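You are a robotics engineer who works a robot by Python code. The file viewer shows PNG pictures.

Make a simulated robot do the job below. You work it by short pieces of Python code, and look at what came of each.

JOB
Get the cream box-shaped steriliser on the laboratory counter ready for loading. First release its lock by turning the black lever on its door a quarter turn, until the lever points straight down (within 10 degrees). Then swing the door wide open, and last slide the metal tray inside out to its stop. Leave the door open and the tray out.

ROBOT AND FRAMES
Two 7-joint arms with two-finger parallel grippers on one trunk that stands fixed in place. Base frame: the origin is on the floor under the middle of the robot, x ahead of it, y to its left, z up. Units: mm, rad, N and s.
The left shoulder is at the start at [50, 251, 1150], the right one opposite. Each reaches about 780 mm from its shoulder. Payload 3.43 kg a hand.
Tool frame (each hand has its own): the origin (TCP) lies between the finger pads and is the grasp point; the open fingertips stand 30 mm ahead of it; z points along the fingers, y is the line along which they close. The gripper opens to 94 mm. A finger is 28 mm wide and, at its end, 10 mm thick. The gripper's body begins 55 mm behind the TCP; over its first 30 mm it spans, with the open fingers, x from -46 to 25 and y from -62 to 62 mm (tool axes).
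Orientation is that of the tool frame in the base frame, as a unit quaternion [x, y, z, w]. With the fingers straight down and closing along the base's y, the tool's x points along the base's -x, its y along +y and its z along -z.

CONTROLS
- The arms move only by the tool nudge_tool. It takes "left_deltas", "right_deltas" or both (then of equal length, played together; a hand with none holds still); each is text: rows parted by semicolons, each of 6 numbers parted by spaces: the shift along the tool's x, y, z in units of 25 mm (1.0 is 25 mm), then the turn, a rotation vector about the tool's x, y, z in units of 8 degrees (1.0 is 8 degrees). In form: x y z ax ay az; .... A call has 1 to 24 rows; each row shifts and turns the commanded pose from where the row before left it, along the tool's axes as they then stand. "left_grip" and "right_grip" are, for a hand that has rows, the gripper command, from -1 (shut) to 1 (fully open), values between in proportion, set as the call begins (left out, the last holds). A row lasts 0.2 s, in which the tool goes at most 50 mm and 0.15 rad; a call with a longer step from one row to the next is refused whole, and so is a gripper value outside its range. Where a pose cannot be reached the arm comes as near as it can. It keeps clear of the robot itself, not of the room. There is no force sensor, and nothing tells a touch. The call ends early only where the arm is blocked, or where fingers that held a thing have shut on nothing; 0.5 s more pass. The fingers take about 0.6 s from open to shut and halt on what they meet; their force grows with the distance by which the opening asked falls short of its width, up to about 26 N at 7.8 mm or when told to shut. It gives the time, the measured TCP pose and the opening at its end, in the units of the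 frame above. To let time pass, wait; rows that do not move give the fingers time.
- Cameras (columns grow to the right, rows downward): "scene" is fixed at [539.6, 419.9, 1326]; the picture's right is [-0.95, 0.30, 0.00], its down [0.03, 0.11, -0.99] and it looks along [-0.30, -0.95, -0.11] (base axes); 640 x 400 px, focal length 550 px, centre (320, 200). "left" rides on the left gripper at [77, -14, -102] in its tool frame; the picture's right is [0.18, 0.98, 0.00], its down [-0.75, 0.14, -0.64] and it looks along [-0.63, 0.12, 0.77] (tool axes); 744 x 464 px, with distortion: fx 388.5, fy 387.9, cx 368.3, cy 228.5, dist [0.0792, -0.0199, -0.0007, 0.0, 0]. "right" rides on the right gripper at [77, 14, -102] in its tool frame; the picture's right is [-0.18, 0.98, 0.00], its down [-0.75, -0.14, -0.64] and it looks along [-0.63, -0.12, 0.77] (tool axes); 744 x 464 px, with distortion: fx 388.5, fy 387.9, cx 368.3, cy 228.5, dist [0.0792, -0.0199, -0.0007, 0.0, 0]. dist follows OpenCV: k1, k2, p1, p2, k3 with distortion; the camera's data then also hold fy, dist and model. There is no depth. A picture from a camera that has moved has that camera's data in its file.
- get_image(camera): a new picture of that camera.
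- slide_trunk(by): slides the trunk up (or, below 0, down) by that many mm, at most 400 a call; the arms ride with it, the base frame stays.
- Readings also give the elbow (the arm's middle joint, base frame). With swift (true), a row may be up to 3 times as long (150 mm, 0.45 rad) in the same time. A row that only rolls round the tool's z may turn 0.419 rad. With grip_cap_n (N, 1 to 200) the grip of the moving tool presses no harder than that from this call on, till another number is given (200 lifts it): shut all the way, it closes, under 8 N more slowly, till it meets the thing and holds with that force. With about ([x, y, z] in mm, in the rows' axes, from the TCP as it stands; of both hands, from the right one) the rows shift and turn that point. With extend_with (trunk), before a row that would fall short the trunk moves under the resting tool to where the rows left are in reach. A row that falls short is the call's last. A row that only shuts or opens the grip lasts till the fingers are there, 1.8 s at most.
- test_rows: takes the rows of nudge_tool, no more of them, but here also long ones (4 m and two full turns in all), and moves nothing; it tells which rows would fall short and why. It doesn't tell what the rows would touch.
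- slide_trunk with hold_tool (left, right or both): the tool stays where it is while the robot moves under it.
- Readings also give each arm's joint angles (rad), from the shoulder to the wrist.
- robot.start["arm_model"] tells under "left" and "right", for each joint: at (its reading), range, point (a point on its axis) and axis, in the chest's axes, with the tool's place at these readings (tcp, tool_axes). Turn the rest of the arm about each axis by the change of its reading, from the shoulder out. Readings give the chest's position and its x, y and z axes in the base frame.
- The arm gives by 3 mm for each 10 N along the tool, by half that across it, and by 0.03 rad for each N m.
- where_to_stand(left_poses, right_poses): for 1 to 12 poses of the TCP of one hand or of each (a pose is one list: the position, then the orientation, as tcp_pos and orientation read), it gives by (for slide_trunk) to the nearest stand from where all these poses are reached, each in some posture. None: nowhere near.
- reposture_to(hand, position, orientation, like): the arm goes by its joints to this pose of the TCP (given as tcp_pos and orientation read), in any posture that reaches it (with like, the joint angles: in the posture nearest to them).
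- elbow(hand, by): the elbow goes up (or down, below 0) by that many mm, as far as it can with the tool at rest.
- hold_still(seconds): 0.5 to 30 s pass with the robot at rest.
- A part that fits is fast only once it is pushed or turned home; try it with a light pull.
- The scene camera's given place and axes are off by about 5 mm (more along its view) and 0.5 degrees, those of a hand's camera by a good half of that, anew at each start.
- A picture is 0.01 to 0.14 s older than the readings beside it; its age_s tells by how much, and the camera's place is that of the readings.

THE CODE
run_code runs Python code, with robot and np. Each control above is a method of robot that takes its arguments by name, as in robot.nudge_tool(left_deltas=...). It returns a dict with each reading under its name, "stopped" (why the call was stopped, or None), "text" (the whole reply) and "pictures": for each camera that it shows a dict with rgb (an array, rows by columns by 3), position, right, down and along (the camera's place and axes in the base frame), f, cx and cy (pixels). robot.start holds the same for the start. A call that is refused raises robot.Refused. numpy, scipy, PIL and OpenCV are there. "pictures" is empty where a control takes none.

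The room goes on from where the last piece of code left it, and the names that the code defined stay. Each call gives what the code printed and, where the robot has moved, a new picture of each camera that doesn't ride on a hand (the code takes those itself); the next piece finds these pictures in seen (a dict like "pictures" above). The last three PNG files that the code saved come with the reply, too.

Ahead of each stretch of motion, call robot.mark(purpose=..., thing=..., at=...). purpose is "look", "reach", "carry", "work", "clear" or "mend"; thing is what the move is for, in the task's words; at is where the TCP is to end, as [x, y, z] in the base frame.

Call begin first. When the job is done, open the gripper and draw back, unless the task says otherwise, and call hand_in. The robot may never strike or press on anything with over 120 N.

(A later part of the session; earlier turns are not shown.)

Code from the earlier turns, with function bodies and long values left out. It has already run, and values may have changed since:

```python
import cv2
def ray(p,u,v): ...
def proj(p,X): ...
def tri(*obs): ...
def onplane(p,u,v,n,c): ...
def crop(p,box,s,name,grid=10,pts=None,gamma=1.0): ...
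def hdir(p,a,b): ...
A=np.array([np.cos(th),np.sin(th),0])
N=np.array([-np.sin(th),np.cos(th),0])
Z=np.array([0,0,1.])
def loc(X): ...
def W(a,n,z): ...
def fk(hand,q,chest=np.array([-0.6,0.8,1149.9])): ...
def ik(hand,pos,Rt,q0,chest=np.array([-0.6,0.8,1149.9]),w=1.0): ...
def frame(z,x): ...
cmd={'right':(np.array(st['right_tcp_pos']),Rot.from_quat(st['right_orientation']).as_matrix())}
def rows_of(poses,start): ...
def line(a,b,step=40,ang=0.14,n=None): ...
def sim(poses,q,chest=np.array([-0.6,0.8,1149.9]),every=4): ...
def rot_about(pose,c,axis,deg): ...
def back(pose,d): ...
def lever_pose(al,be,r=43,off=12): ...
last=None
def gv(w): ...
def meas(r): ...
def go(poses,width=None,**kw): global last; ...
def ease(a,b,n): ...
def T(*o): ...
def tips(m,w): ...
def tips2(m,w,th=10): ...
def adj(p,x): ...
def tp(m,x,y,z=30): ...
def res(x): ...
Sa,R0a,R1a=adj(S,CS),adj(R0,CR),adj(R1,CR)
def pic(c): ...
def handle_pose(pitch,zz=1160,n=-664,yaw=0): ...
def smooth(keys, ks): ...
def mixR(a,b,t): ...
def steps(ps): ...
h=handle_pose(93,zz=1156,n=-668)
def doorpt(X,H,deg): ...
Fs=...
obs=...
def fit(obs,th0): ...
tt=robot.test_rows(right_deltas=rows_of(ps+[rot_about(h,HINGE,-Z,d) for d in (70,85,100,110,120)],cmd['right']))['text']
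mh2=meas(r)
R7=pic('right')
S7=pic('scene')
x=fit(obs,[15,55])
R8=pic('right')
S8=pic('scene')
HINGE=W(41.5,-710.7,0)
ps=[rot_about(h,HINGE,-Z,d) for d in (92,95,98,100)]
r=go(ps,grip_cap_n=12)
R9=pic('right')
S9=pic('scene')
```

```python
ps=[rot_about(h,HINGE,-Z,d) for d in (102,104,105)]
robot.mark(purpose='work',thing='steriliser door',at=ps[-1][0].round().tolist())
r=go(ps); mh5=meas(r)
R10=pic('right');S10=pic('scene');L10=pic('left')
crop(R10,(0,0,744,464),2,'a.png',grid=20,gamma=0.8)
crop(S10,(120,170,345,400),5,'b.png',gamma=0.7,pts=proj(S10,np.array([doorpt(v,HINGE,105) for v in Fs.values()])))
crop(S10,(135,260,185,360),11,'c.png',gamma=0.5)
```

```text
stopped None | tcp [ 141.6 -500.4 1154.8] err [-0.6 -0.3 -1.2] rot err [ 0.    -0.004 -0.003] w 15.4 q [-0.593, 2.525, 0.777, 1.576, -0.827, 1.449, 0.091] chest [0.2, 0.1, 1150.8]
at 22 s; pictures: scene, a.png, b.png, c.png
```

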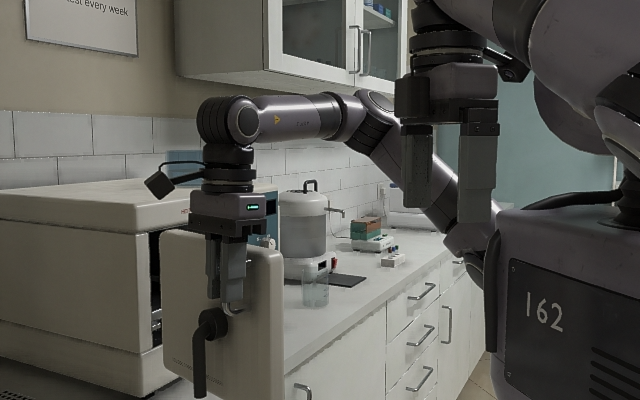

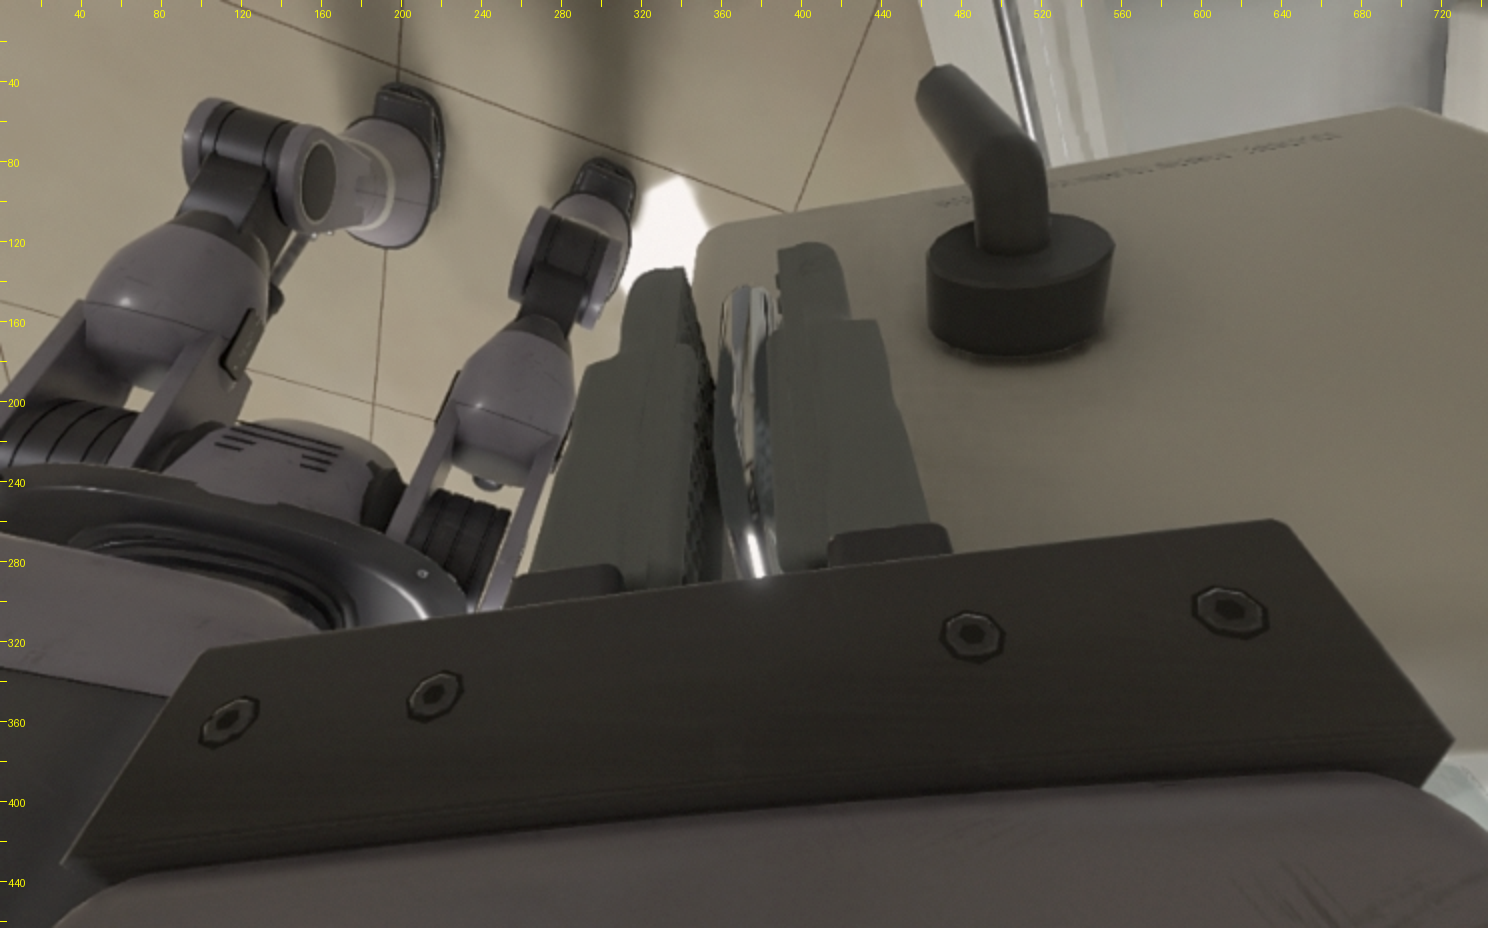

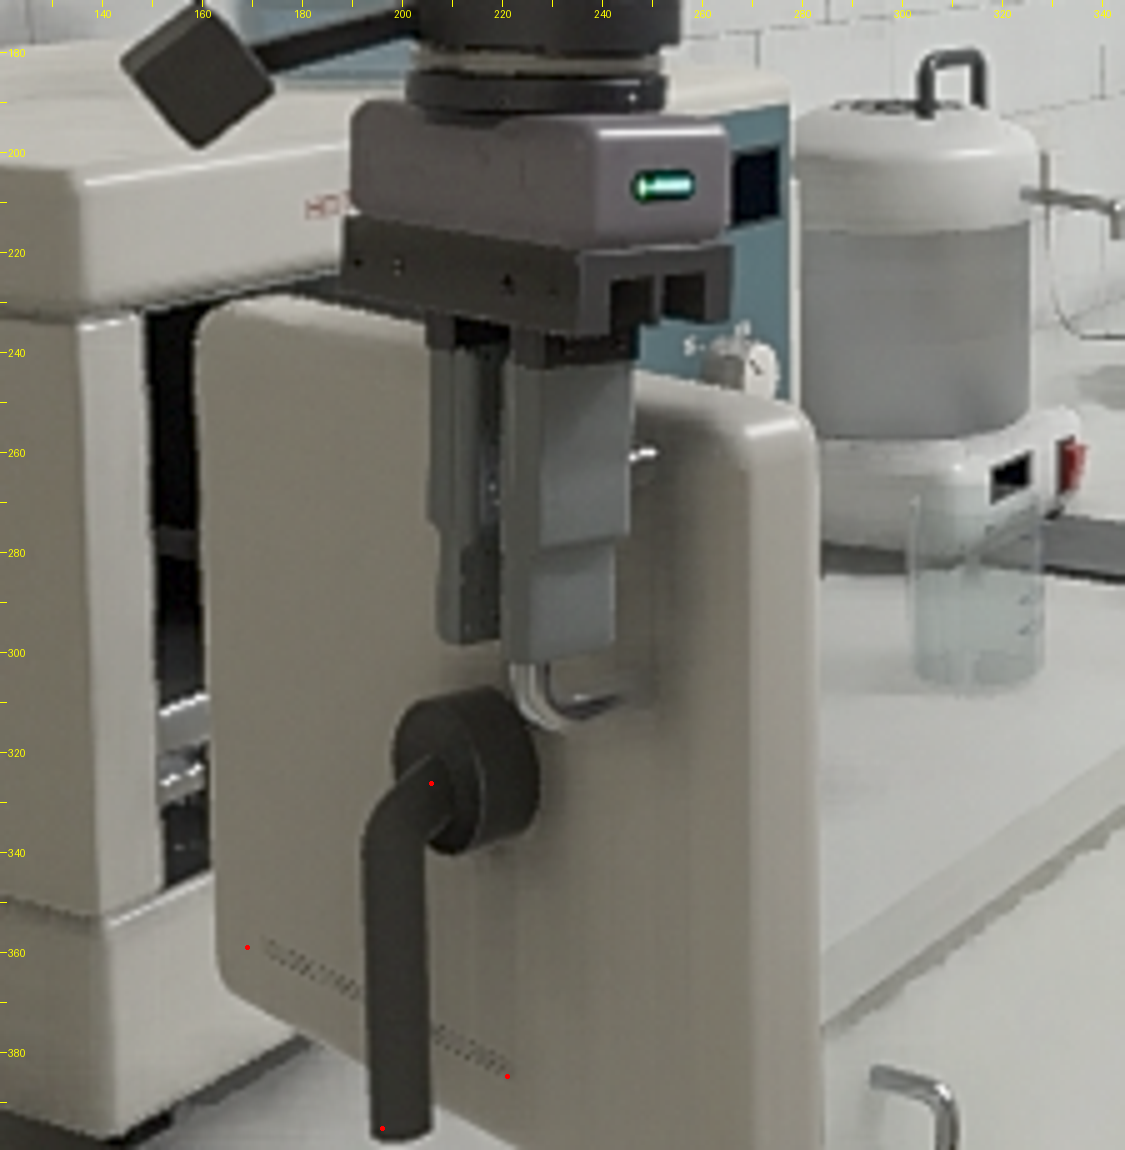

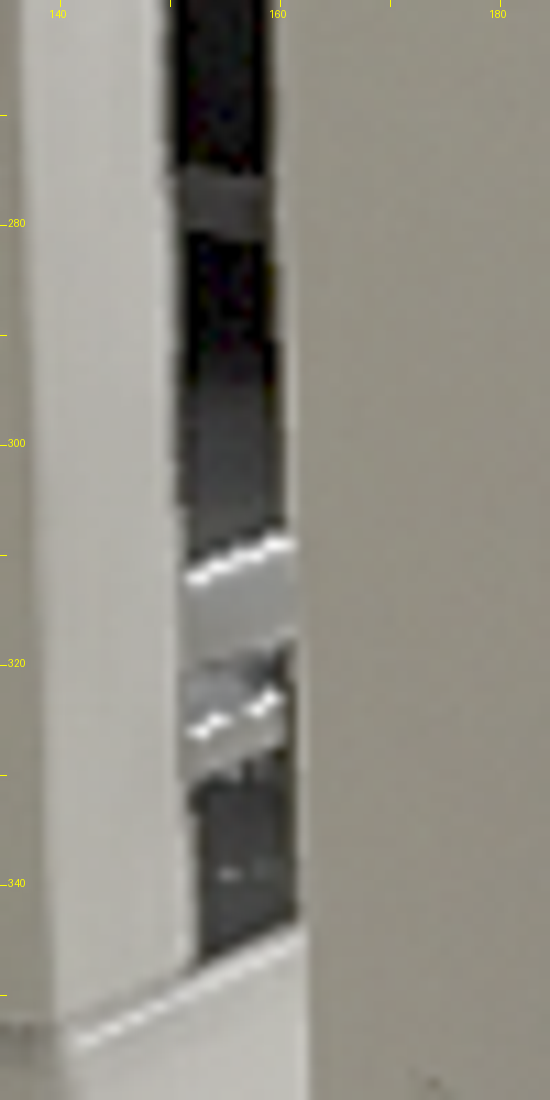

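```python
for n_ in (-760,-780,-800): print(n_,loc(onplane(Sa,156,310,N,n_)),loc(onplane(Sa,156,324,N,n_)))
print(loc(onplane(Sa,152.5,347,N,-747)),loc(onplane(Sa,148.5,230,N,-747)),loc(onplane(Sa,235,213,N,-747)))
c0=cmd['right']
def pitched(p): 
    p=np.radians(p); return frame(-N*np.cos(p)-Z*np.sin(p),N*np.sin(p)-Z*np.cos(p))
e=(W(-85,-590,1140),pitched(62))
keys=[c0,(c0[0]+48*Z,c0[1]),(W(95,-502,1229),mixR(c0[1],e[1],0.2)),(W(-5,-530,1215),mixR(c0[1],e[1],0.58)),e]
ps=[c0]+smooth(keys,[0,3,6,11,17])
tt=robot.test_rows(right_deltas=rows_of(ps,cmd['right']))['text'];print(steps(ps),tt)
for p in ps:
    tps=np.array([doorpt(X,HINGE,-104) for X in tips2(p,50)]); L=loc(tps)
    print(loc(p[0]).round(),'door-frame tips n',L[:,1].min().round(),L[:,1].max().round(),'z',L[:,2].min().round())
if 'short' not in tt and steps(ps)[1]<0.15:
    robot.mark(purpose='reach',thing='metal tray inside the steriliser',at=e[0].round().tolist())
    r=go(ps,width=50,grip_cap_n=200)
    R11=pic('right');S11=pic('scene')
    crop(R11,(0,0,744,464),2,'a.png',grid=20,gamma=0.7)
```

```text
-760 [  -4.822 -760.    1030.062] [  -3.526 -760.    1005.6  ]
-780 [ -25.204 -780.    1021.248] [ -23.87  -780.     996.057]
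-800 [ -45.587 -800.    1012.434] [ -44.213 -800.     986.514]
[  19.787 -747.     975.035] [  18.149 -747.    1173.857] [-220.181 -747.    1171.846]
[23.41   0.143] every row is in reach
[ 142. -500. 1156.] door-frame tips n -677.0 -648.0 z 1125.0
[ 142. -500. 1175.] door-frame tips n -677.0 -648.0 z 1144.0
[ 142. -500. 1191.] door-frame tips n -677.0 -648.0 z 1160.0
[ 142. -500. 1204.] door-frame tips n -677.0 -648.0 z 1173.0
[ 134. -500. 1215.] door-frame tips n -689.0 -654.0 z 1184.0
[ 115. -500. 1225.] door-frame tips n -712.0 -669.0 z 1193.0
[  95. -502. 1229.] door-frame tips n -734.0 -685.0 z 1196.0
[  76. -505. 1228.] door-frame tips n -756.0 -699.0 z 1194.0
[  55. -509. 1226.] door-frame tips n -779.0 -716.0 z 1191.0
[  33. -514. 1223.] door-frame tips n -802.0 -734.0 z 1187.0
[  12. -521. 1219.] door-frame tips n -822.0 -750.0 z 1183.0
[  -5. -530. 1215.] door-frame tips n -837.0 -763.0 z 1178.0
[ -20. -540. 1209.] door-frame tips n -850.0 -774.0 z 1172.0
[ -34. -549. 1199.] door-frame tips n -861.0 -785.0 z 1163.0
[ -48. -559. 1187.] door-frame tips n -870.0 -797.0 z 1152.0
[ -61. -569. 1173.] door-frame tips n -878.0 -808.0 z 1138.0
[ -73. -579. 1157.] door-frame tips n -888.0 -816.0 z 1123.0
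[ -85. -590. 1140.] door-frame tips n -896.0 -822.0 z 1107.0
stopped None | tcp [ -85.4 -588.4 1138.8] err [-0.4  1.6 -1.2] rot err [ 0.    -0.003 -0.002] w 50.5 q [0.005, 1.679, 0.508, 2.073, -1.702, 1.824, -1.913] chest [-0.1, -0.1, 1150.8]
at 28 s; pictures: scene, a.png
```

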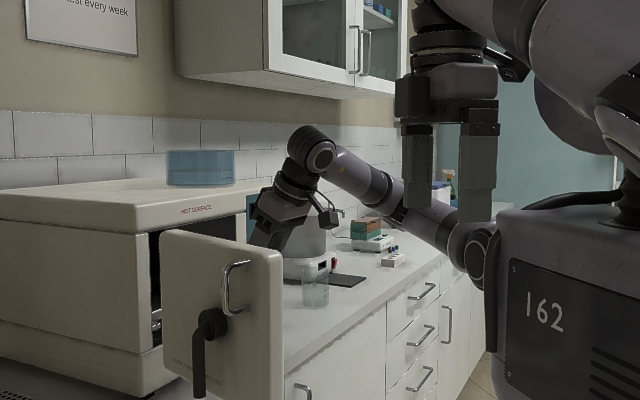

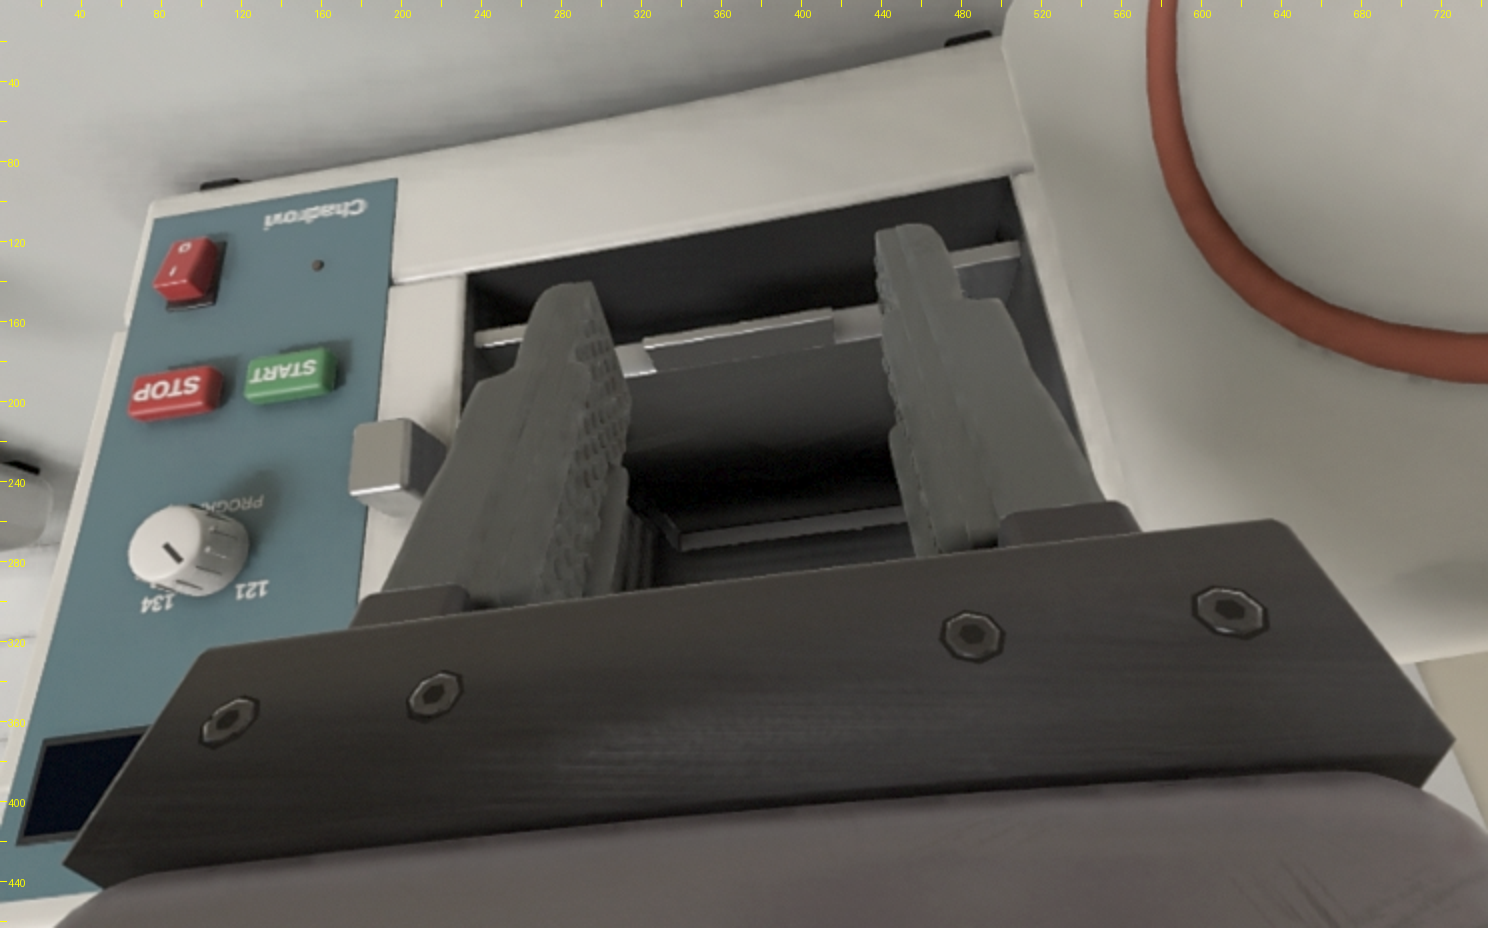

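```python
def avgpic(c,n=4):
    ps=[pic(c) for _ in range(n)]; p=dict(ps[0]); p['rgb']=np.mean([q['rgb'] for q in ps],0).round().astype(np.uint8); return p
R11=avgpic('right')
crop(R11,(295,130,455,210),9,'a.png',gamma=0.7)
crop(R11,(220,70,540,300),4,'b.png',gamma=0.55)
for uv in [(233,137),(504,87)]: print('mouth',loc(onplane(R11,*uv,N,-747)))
for n_ in (-750,-760,-770,-780,-790):
    print(n_,[loc(onplane(R11,*uv,N,n_)).round() for uv in [(320.5,169),(320.5,173.5),(415,153.5),(415,158),(327,186),(417,171),(312,172.5),(312,188),(237,168),(508,123)]])
```

```text
mouth [-217.318 -747.     972.392]
mouth [  18.194 -747.     971.398]
-750 [array([-140., -750., 1017.]), array([-140., -750., 1022.]), array([ -60., -750., 1017.]), array([ -61., -750., 1022.]), array([-135., -750., 1034.]), array([ -61., -750., 1034.]), array([-147., -750., 1019.]), array([-148., -750., 1034.]), array([-214., -750., 1003.]), array([  15., -750., 1004.])]
-760 [array([-142., -760., 1011.]), array([-143., -760., 1016.]), array([ -60., -760., 1011.]), array([ -60., -760., 1015.]), array([-137., -760., 1029.]), array([ -60., -760., 1028.]), array([-150., -760., 1013.]), array([-151., -760., 1028.]), array([-219., -760.,  996.]), array([  18., -760.,  997.])]
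-770 [array([-145., -770., 1005.]), array([-145., -770., 1009.]), array([ -60., -770., 1005.]), array([ -60., -770., 1009.]), array([-140., -770., 1023.]), array([ -60., -770., 1022.]), array([-153., -770., 1007.]), array([-153., -770., 1023.]), array([-225., -770.,  990.]), array([  21., -770.,  990.])]
-780 [array([-148., -780.,  998.]), array([-148., -780., 1003.]), array([ -59., -780.,  998.]), array([ -60., -780., 1003.]), array([-142., -780., 1017.]), array([ -60., -780., 1017.]), array([-156., -780., 1001.]), array([-156., -780., 1017.]), array([-230., -780.,  983.]), array([  24., -780.,  984.])]
-790 [array([-150., -790.,  992.]), array([-150., -790.,  997.]), array([ -59., -790.,  992.]), array([ -60., -790.,  997.]), array([-145., -790., 1012.]), array([ -60., -790., 1011.]), array([-159., -790.,  994.]), array([-159., -790., 1011.]), array([-235., -790.,  976.]), array([  27., -790.,  977.])]
at 28 s; pictures: a.png, b.png
```

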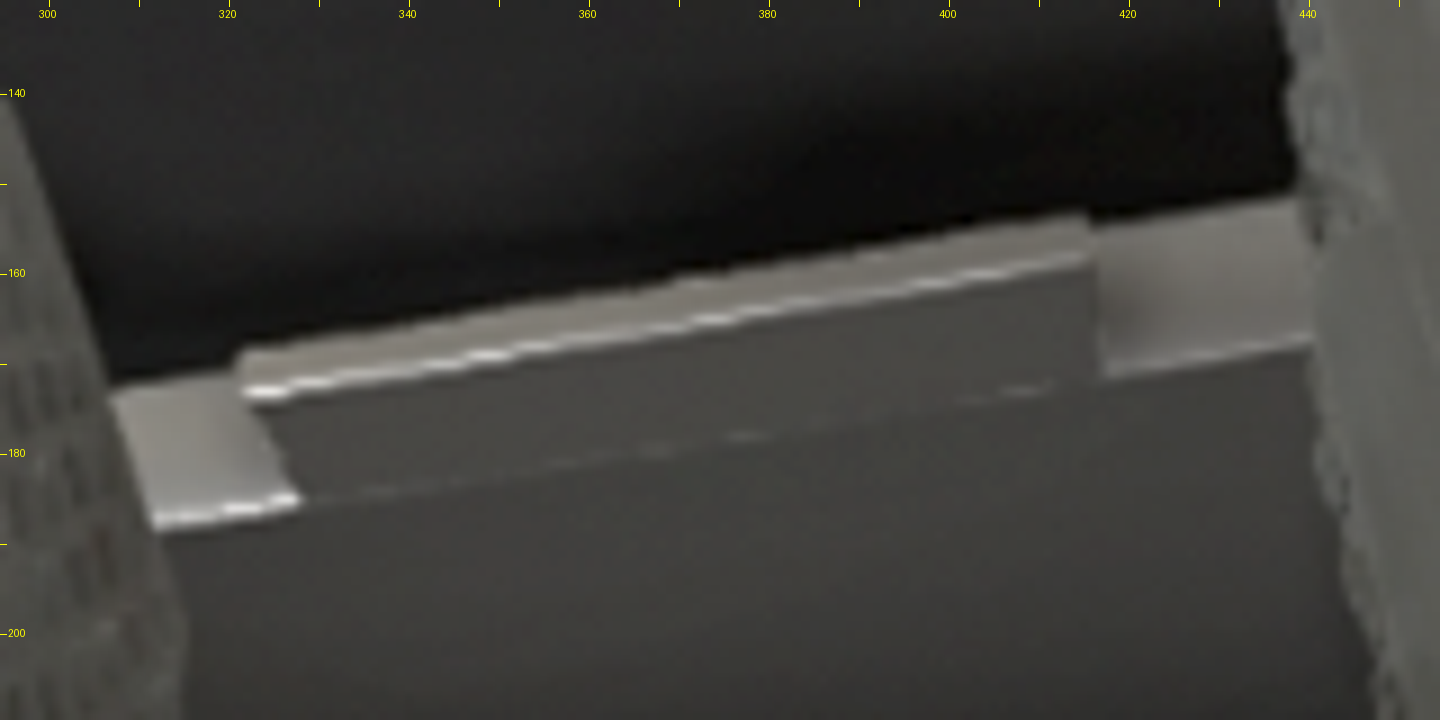

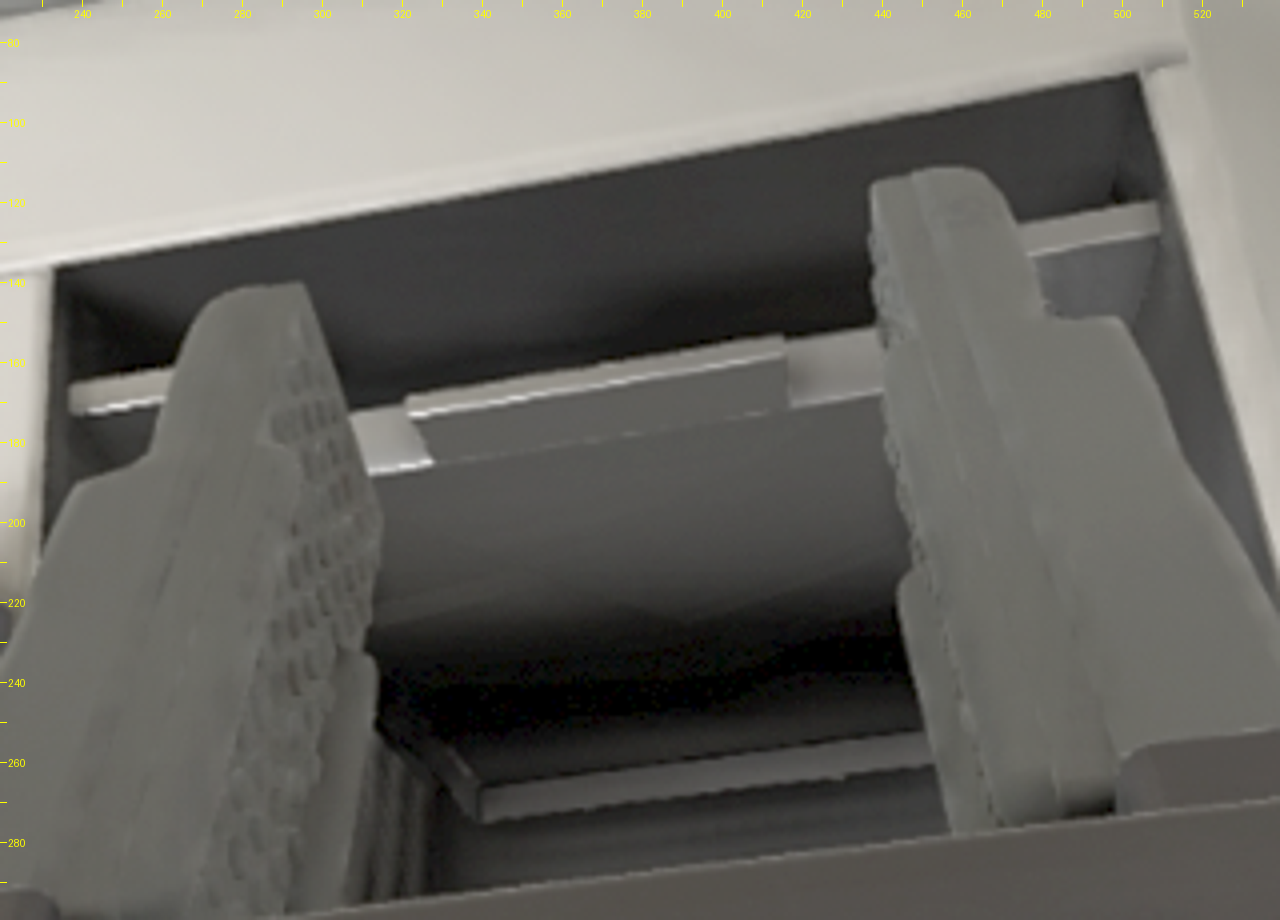

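```python
print('back wall',loc(onplane(R11,340,274.5,Z,1022)),loc(onplane(R11,450,260,Z,1022)))
def tray_pose(p,a=-100,n=-767,z=1019):
    return back((W(a,n,z),pitched(p)),30)
for p in (35,45,50,55,60):
    g=tray_pose(p); pre=(g[0]+30*N+20*Z,g[1])
    key=[pre,g]+[(g[0]+d*N,g[1]) for d in (50,100,140,160,180,200,220,240,260)]
    print(p,robot.test_rows(right_deltas=rows_of(key,cmd['right']))['text'])
    print('  bump',loc(tp(g,-48,0,-55)).round(),loc(tp(g,-50,0,-100)).round(),loc(tp(g,-55,0,-190)).round())
    for dz in (0,-60,-120):
        q=np.array(last['right_joint angles']);o=[]
        for k in key:
            q,e_=ik('right',*k,q,chest=np.array([0,0,1150.+dz]));o.append(round(e_))
        print('   ',dz,o,q.round(2))
```

```text
back wall [ -195.447 -1053.432  1022.   ] [  -24.581 -1051.086  1022.   ]
35 right hand would fall short: row 7, 8, 9, 10, 11 (row 7: joint 4 at its end (1 is at the shoulder); short by 20.0 mm and 0.0 rad; the last pose is in reach with the trunk moved by -200.0 mm; with extend_with the robot looks for a place from which the rows are in reach)
  bump [-100. -725. 1107.] [-100. -689. 1135.] [-100. -618. 1190.]
    0 [0, 0, 0, 0, 0, 6, 24, 42, 60, 77, 93] [-0.04  2.18 -0.1   2.49 -2.15  1.3  -1.12]
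    -60 [0, 0, 0, 0, 0, 0, 16, 33, 49, 64, 78] [ 0.31  2.55 -0.19  2.49 -1.73  1.01 -1.37]
    -120 [0, 0, 0, 0, 0, 0, 0, 10, 23, 36, 48] [ 0.57  2.55 -0.12  2.49 -1.51  1.13 -1.59]
45 right hand would fall short: row 8, 9, 10, 11 (row 8: joint 4 at its end (1 is at the shoulder); short by 14.0 mm and 0.0 rad; the last pose is in reach with the trunk moved by -150.0 mm; with extend_with the robot looks for a place from which the rows are in reach)
  bump [-100. -741. 1113.] [-100. -710. 1146.] [-100. -650. 1213.]
    0 [0, 0, 0, 0, 0, 0, 0, 18, 35, 51, 67] [ 0.2   2.31 -0.28  2.49 -1.88  1.07 -1.33]
    -60 [0, 0, 0, 0, 0, 0, 0, 4, 19, 34, 48] [-0.92  1.53  1.52  2.49 -1.85  1.99 -1.68]
    -120 [0, 0, 0, 0, 0, 0, 0, 0, 6, 17, 32] [-1.13  1.48  1.92  2.49 -1.76  1.99 -1.78]
50 right hand would fall short: row 9, 10, 11 (row 9: joint 4 at its end (1 is at the shoulder); short by 18.0 mm and 0.0 rad; the last pose is in reach with the trunk moved by -150.0 mm; with extend_with the robot looks for a place from which the rows are in reach)
  bump [-100. -749. 1115.] [-100. -722. 1151.] [-100. -668. 1223.]
    0 [0, 0, 0, 0, 0, 0, 0, 4, 20, 37, 53] [-0.27  1.37  0.65  2.49 -2.05  1.95 -1.74]
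    -60 [0, 0, 0, 0, 0, 0, 0, 0, 4, 18, 32] [-1.02  1.51  1.64  2.49 -1.77  1.99 -1.68]
    -120 [0, 0, 0, 0, 0, 0, 0, 2, 11, 19, 28] [-1.13  1.47  1.92  2.49 -1.7   1.99 -1.76]
55 right hand would fall short: row 10, 11 (row 10: joint 4 at its end (1 is at the shoulder); short by 21.0 mm and 0.0 rad; the last pose is in reach with the trunk moved by -100.0 mm; with extend_with the robot looks for a place from which the rows are in reach)
  bump [-100. -758. 1116.] [-100. -733. 1154.] [-100. -686. 1231.]
    0 [0, 0, 0, 0, 0, 0, 0, 0, 5, 22, 38] [-0.28  1.34  0.7   2.49 -1.97  1.98 -1.75]
    -60 [0, 0, 0, 0, 0, 0, 0, 0, 0, 2, 16] [-1.05  1.49  1.68  2.49 -1.71  1.99 -1.67]
    -120 [0, 0, 0, 0, 0, 0, 0, 0, 0, 0, 0] [ 0.67  1.72  0.12  2.43 -1.51  1.97 -1.67]
60 right hand would fall short: row 11 (row 11: joint 4 at its end (1 is at the shoulder); short by 21.0 mm and 0.0 rad; the last pose is in reach with the trunk moved by -50.0 mm; with extend_with the robot looks for a place from which the rows are in reach)
  bump [-100. -766. 1117.] [-100. -745. 1157.] [-100. -705. 1237.]
    0 [0, 0, 0, 0, 0, 0, 0, 0, 0, 6, 22] [-0.34  1.34  0.78  2.49 -1.89  1.99 -1.74]
    -60 [0, 0, 0, 0, 0, 0, 0, 0, 0, 0, 1] [-1.06  1.47  1.69  2.49 -1.64  1.99 -1.67]
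    -120 [0, 0, 0, 0, 0, 0, 0, 0, 0, 0, 0] [ 0.57  1.72  0.2   2.36 -1.45  1.99 -1.69]
at 28 s; pictures: scene
```

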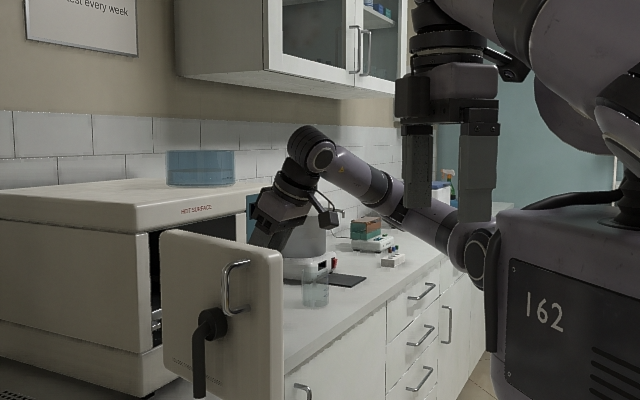

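```python
g=tray_pose(52,a=-100,n=-757,z=1010); pre=(g[0]+36*N+14*Z,g[1])
ps=ease(cmd['right'],pre,7)
tt=robot.test_rows(right_deltas=rows_of(ps,cmd['right']))['text'];print(steps(ps),tt)
robot.mark(purpose='reach',thing='metal tray inside the steriliser',at=g[0].round().tolist())
r=go(ps,width=94)
R12=avgpic('right');S12=pic('scene')
crop(R12,(0,0,744,464),2,'a.png',grid=20,gamma=0.7)
crop(R12,(260,130,500,250),6,'b.png',gamma=0.7)
```

```text
[26.027  0.031] every row is in reach
stopped None | tcp [-100.  -703.1 1047.4] err [-0.  -0.6 -0.2] rot err [ 0.005 -0.003 -0.002] w 93.8 q [-0.133, 1.555, 0.302, 1.873, -2.115, 1.419, -2.059] chest [-0.1, -0.0, 1150.8]
at 29 s; pictures: scene, a.png, b.png
```

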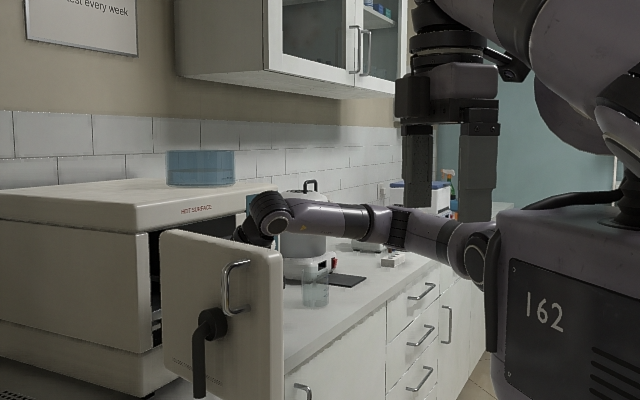

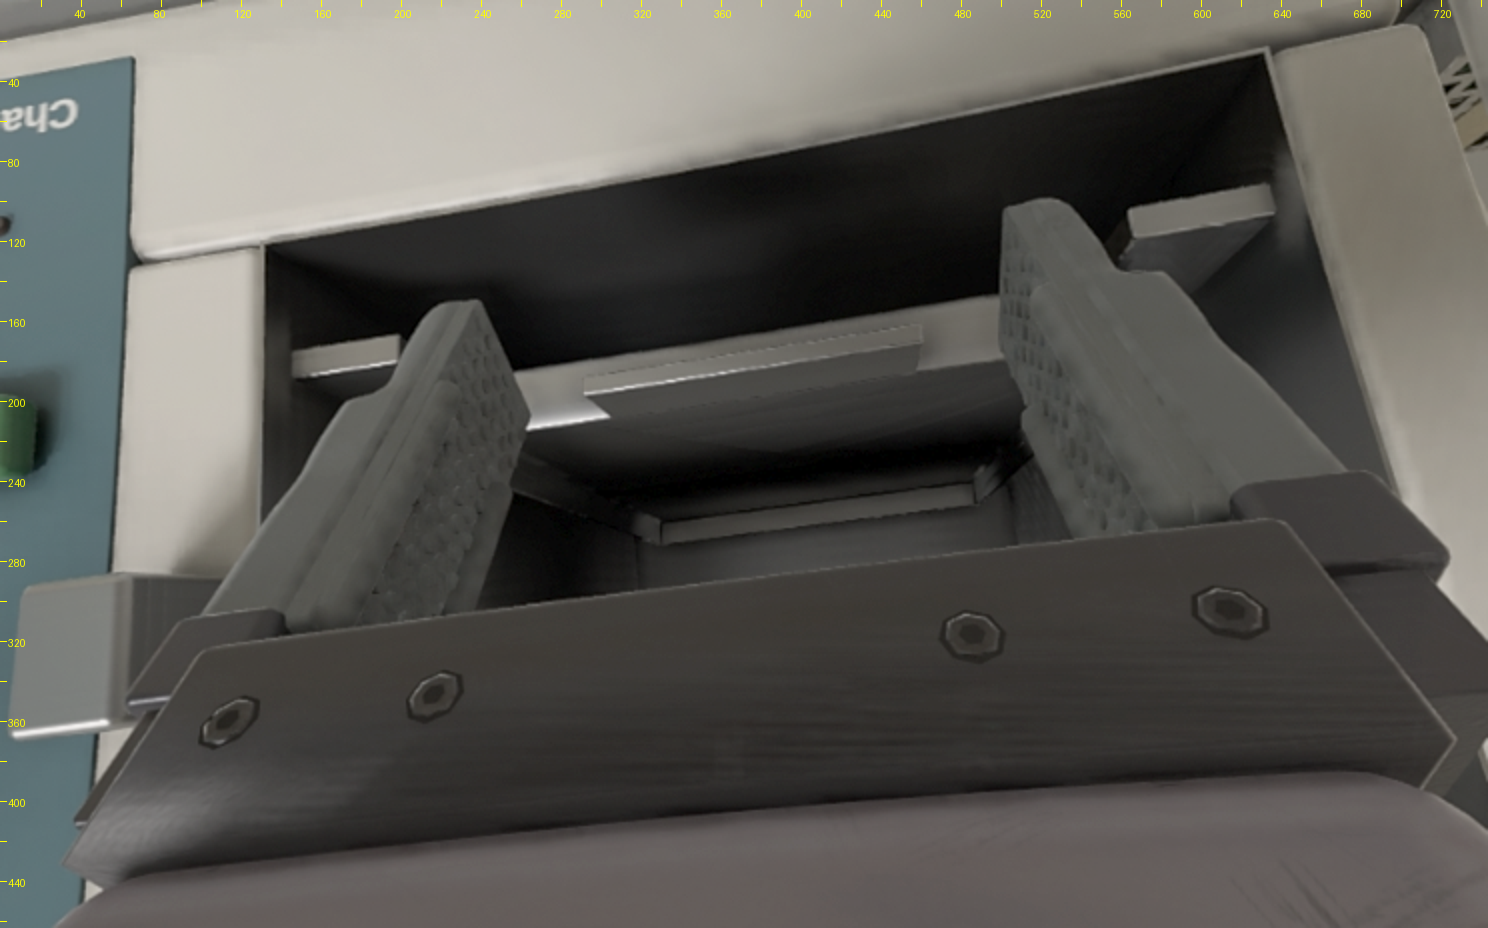

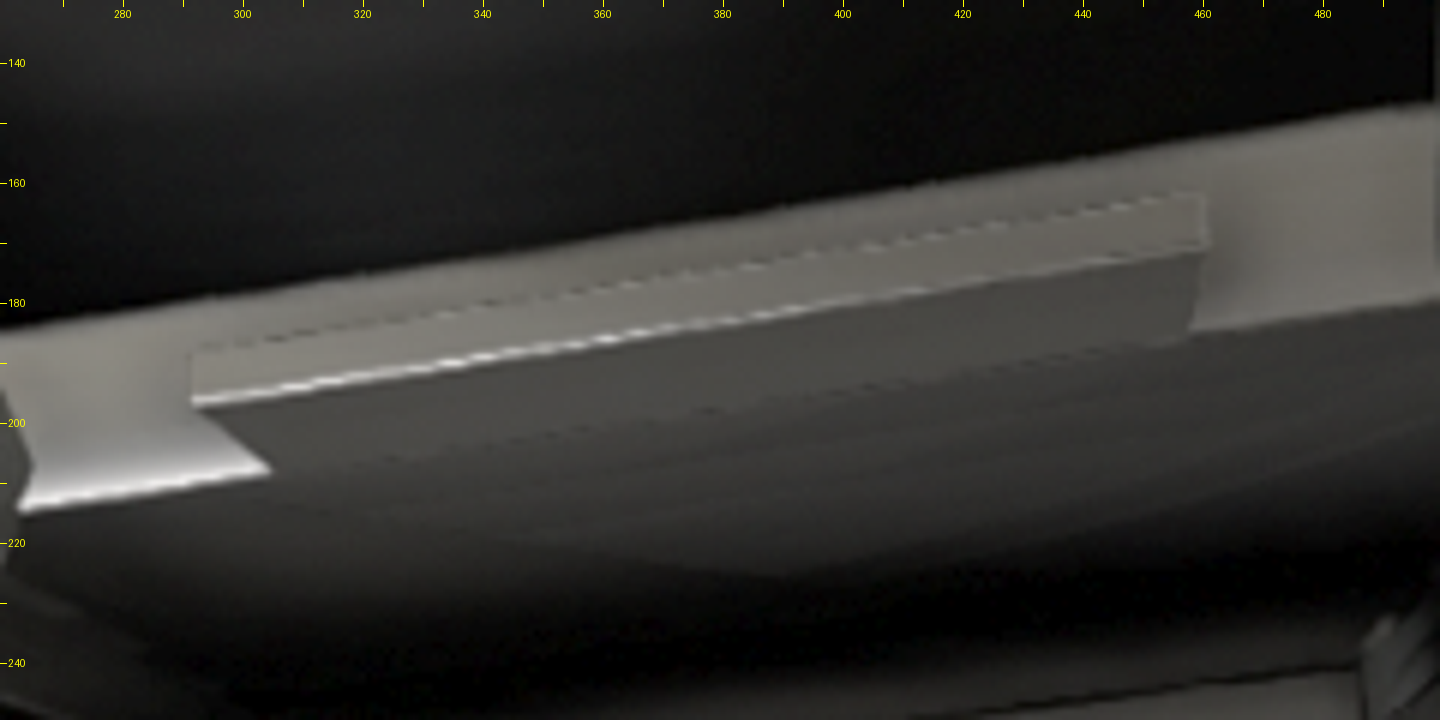

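```python
for n_,a,b in [('front top R',(321.5,173.5),(291.5,197)),('front top L',(415.8,158),(460.5,170)),('front bot R',(321,169),(291,188.5)),('front bot L',(415.5,153.3),(460,161.5)),('root R',(328,185.5),(304.5,208)),('root L',(417,171.5),(457.5,184.5)),('mouth R',(233,136.5),(132,122)),('mouth L',(504,87),(632,25)),('back',(340,274.5),(330,271))]:
    print(n_,T((R11,*a),(R12,*b)))
print([loc(onplane(R12,*uv,Z,1022)) for uv in [(291.5,197),(460.5,170),(304.5,208),(457.5,184.5),(330,271),(486,250)]])
print(loc(tips(g,94)))
```

```text
front top R (array([-138.2, -746.1, 1024.2]), [0.1, 0.1])
front top L (array([ -60.8, -748.2, 1023.1]), [0.7, 0.7])
front bot R (array([-138.1, -745.8, 1020.1]), [0.1, 0.1])
front bot L (array([ -60.5, -746.8, 1019.7]), [0.7, 0.7])
root R (array([-138.8, -768.1, 1023.6]), [0.3, 0.3])
root L (array([ -60.6, -770.2, 1022.8]), [0.4, 0.4])
mouth R (array([-217.2, -746.9,  972.1]), [0.1, 0.1])
mouth L (array([  18.1, -747.9,  971.5]), [0.7, 0.7])
back (array([ -196.3, -1052.3,  1022.1]), [1.1, 1.1])
[array([-140.295, -752.272, 1022.   ]), array([ -60.865, -752.32 , 1022.   ]), array([-140.568, -773.009, 1022.   ]), array([ -60.675, -773.523, 1022.   ]), array([ -197.384, -1051.907,  1022.   ]), array([   -8.818, -1047.973,  1022.   ])]
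[[ -53.    -745.968 1001.381]
 [-147.    -745.968 1001.381]
 [ -53.    -768.032 1018.619]
 [-147.    -768.032 1018.619]]
at 29 s; pictures: none, as the robot has not moved
```

```python
g=tray_pose(52,a=-99.7,n=-756,z=1012.5)
robot.mark(purpose='reach',thing='metal tray inside the steriliser',at=g[0].round().tolist())
r=go(ease(cmd['right'],g,4))
if r['stopped'] is None and np.linalg.norm(meas(r)[0]-g[0])<2.5:
    r=go([g],width=0,grip_cap_n=20); mt=meas(r)
R13=avgpic('right');S13=pic('scene')
crop(R13,(0,0,744,464),2,'a.png',grid=20,gamma=0.7)
```

```text
stopped None | tcp [-100.1 -737.7 1034.6] err [-0.4 -0.1 -1.5] rot err [ 0.005 -0.003 -0.002] w 93.8 q [-0.286, 1.738, 0.26, 1.719, -1.997, 1.173, -2.03] chest [-0.1, -0.1, 1150.8]
stopped None | tcp [-102.9 -738.8 1035.4] err [-3.2 -1.3 -0.7] rot err [ 0.003  0.001 -0.008] w 79.9 q [-0.281, 1.738, 0.258, 1.717, -1.998, 1.182, -2.032] chest [-1.0, -0.5, 1150.3]
at 32 s; pictures: scene, a.png
```

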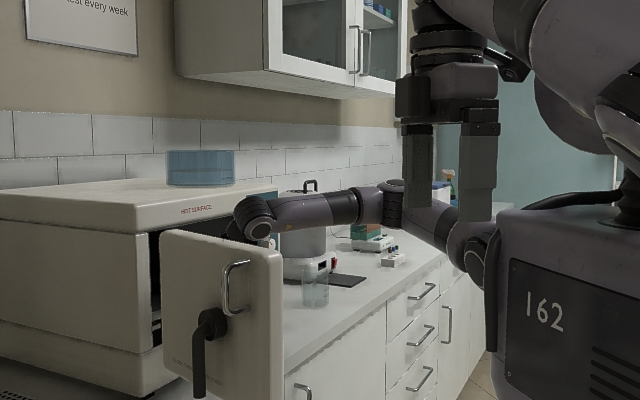

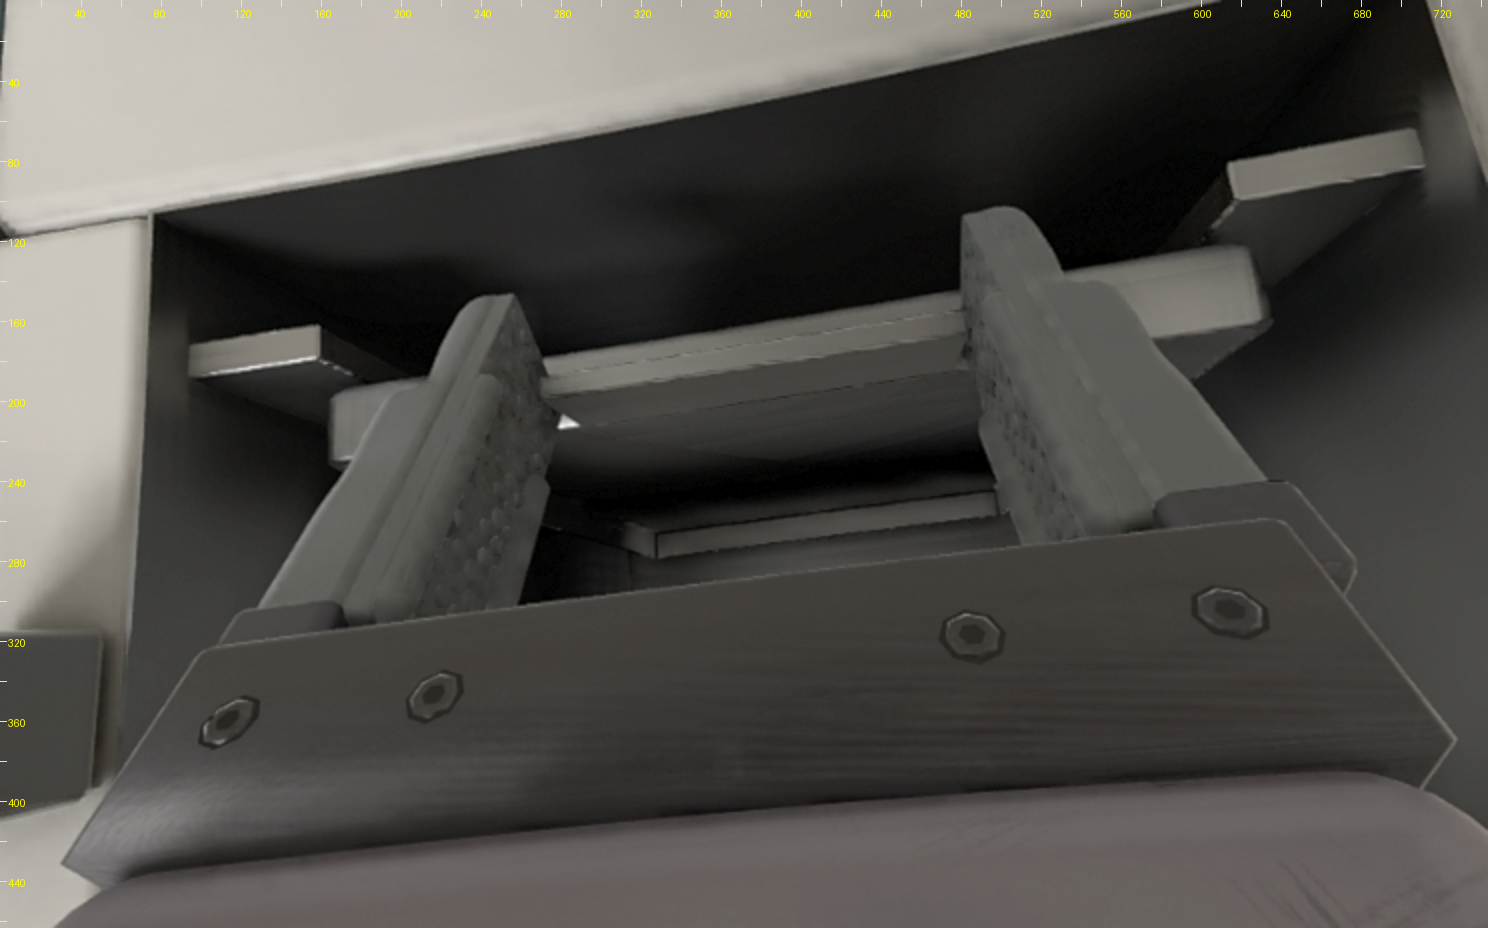

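```python
g2=(g[0]-2.3*A,g[1])
def outp(d): return (g2[0]+d*N,g2[1])
ps=[outp(d) for d in (5,16,31,47,63,78,91,100)]
print(robot.test_rows(right_deltas=rows_of(ps+[outp(d) for d in (140,160,170,180,190,200)],cmd['right']))['text'])
robot.mark(purpose='work',thing='metal tray inside the steriliser',at=ps[-1][0].round().tolist())
r=go(ps)
R14=avgpic('right');S14=pic('scene')
crop(R14,(0,0,744,464),2,'a.png',grid=20,gamma=0.7)
```

```text
right hand would fall short: row 14 (row 14: joint 4 at its end (1 is at the shoulder); short by 3.0 mm and 0.0 rad; the last pose is in reach with the trunk moved by -50.0 mm; with extend_with the robot looks for a place from which the rows are in reach)
stopped None | tcp [-100.8 -638.9 1036.2] err [ 1.2 -1.3  0.1] rot err [ 0.003  0.001 -0.006] w 79.9 q [-0.202, 1.292, 0.517, 2.145, -2.274, 1.702, -2.066] chest [-0.0, 0.0, 1150.0]
at 34 s; pictures: scene, a.png
```

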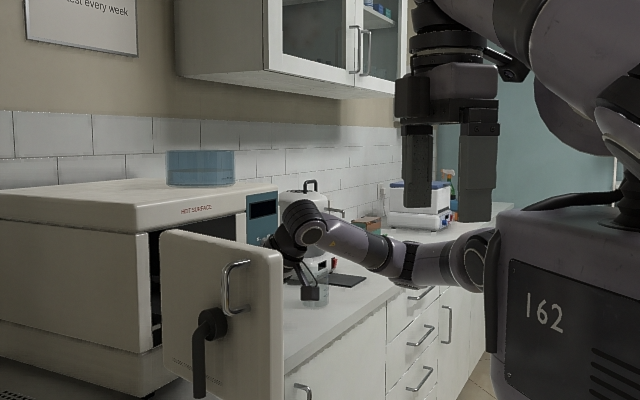

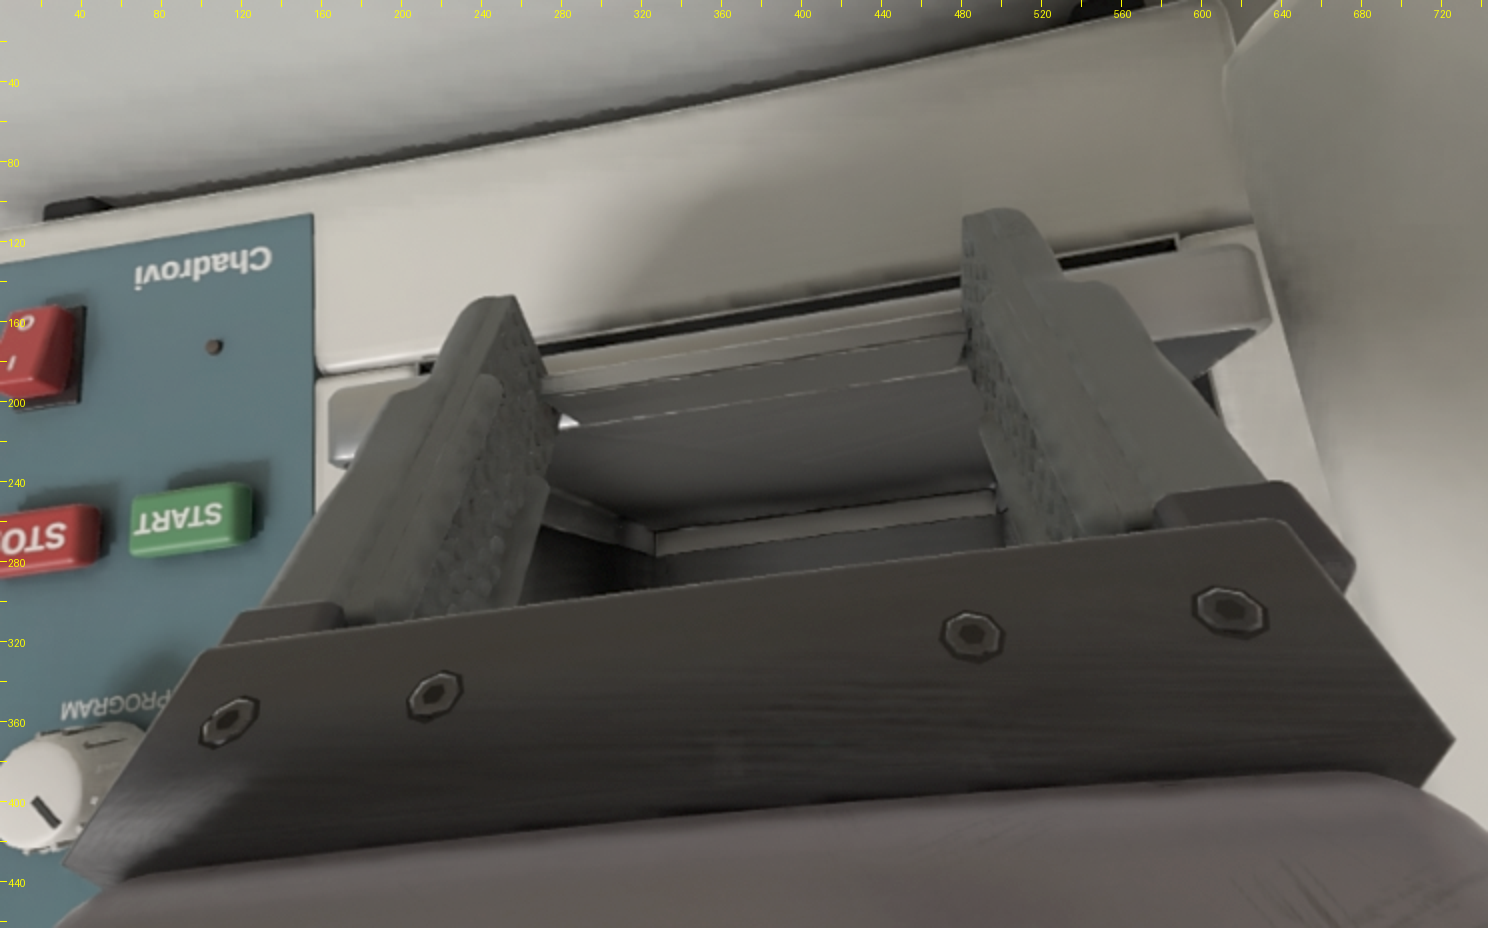

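```python
def outp(d): return (g2[0]+d*N+0.011*d*A,g2[1])
def prof(p):
    a=p['rgb'].astype(np.float32).mean(2)
    us=np.arange(310,460); vs=np.arange(-16,22,0.25)
    mx=np.tile(us,(len(vs),1)).astype(np.float32); my=(196.5+(us-273)*(-0.150)+vs[:,None]).astype(np.float32)
    return np.abs(np.gradient(cv2.remap(a,mx,my,cv2.INTER_LINEAR).mean(1)))
pr0=prof(R14)
def slip(p):
    q=prof(p); t=pr0[24:90]
    return (np.argmax([np.corrcoef(t,q[24+k:90+k])[0,1] for k in range(-12,40)])-12)*0.25
d=100
robot.mark(purpose='work',thing='metal tray inside the steriliser',at=outp(190)[0].round().tolist())
while d<190:
    r=go([outp(d+8),outp(d+15)]); d+=15
    Rn=pic('right'); lag=-loc(meas(r)[0]-outp(d)[0])[1]; s_=slip(Rn)
    print(d,'lag',round(lag,1),'slip px',s_)
    if r['stopped'] or lag>3.2 or abs(s_)>=1.25 or r['right_width']<75: break
R15=avgpic('right');S15=pic('scene')
crop(R15,(0,0,744,464),2,'a.png',grid=20,gamma=0.7)
```

```text
stopped None | tcp [-102.  -625.1 1036. ] err [-1.2 -2.6 -0.1] rot err [ 0.003  0.001 -0.006] w 79.9 q [-0.216, 1.264, 0.546, 2.204, -2.283, 1.747, -2.051] chest [-0.2, -0.3, 1149.9]
115 lag 2.6 slip px 0.0
stopped None | tcp [-101.3 -609.2 1035.2] err [-0.7 -1.6 -0.9] rot err [-0.001  0.001 -0.007] w 79.9 q [-0.229, 1.237, 0.571, 2.265, -2.286, 1.792, -2.032] chest [0.0, -0.0, 1150.7]
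130 lag 1.6 slip px 0.0
stopped None | tcp [-102.9 -592.8 1037.1] err [-2.5 -0.2  1. ] rot err [-0.001  0.001 -0.007] w 79.9 q [-0.241, 1.213, 0.593, 2.323, -2.286, 1.836, -2.014] chest [0.2, -0.0, 1150.7]
145 lag 0.2 slip px 0.0
stopped None | tcp [-102.9 -578.1 1036.3] err [-2.6 -0.5  0.2] rot err [-0.001  0.001 -0.007] w 79.9 q [-0.311, 1.22, 0.648, 2.381, -2.269, 1.847, -1.967] chest [-0.2, -1.2, 1151.8]
160 lag 0.5 slip px 0.0
stopped None | tcp [-102.8 -563.9 1036.6] err [-2.7 -1.4  0.5] rot err [-0.001  0.001 -0.007] w 79.9 q [-0.349, 1.223, 0.688, 2.433, -2.248, 1.871, -1.929] chest [-0.8, -0.9, 1149.0]
175 lag 1.4 slip px 0.0
stopped None | tcp [-101.8 -548.9 1035.6] err [-1.9 -1.3 -0.5] rot err [-0.001  0.001 -0.007] w 79.9 q [-0.422, 1.236, 0.75, 2.487, -2.222, 1.878, -1.878] chest [-0.6, -0.7, 1149.3]
190 lag 1.3 slip px 0.0
at 39 s; pictures: scene, a.png
```

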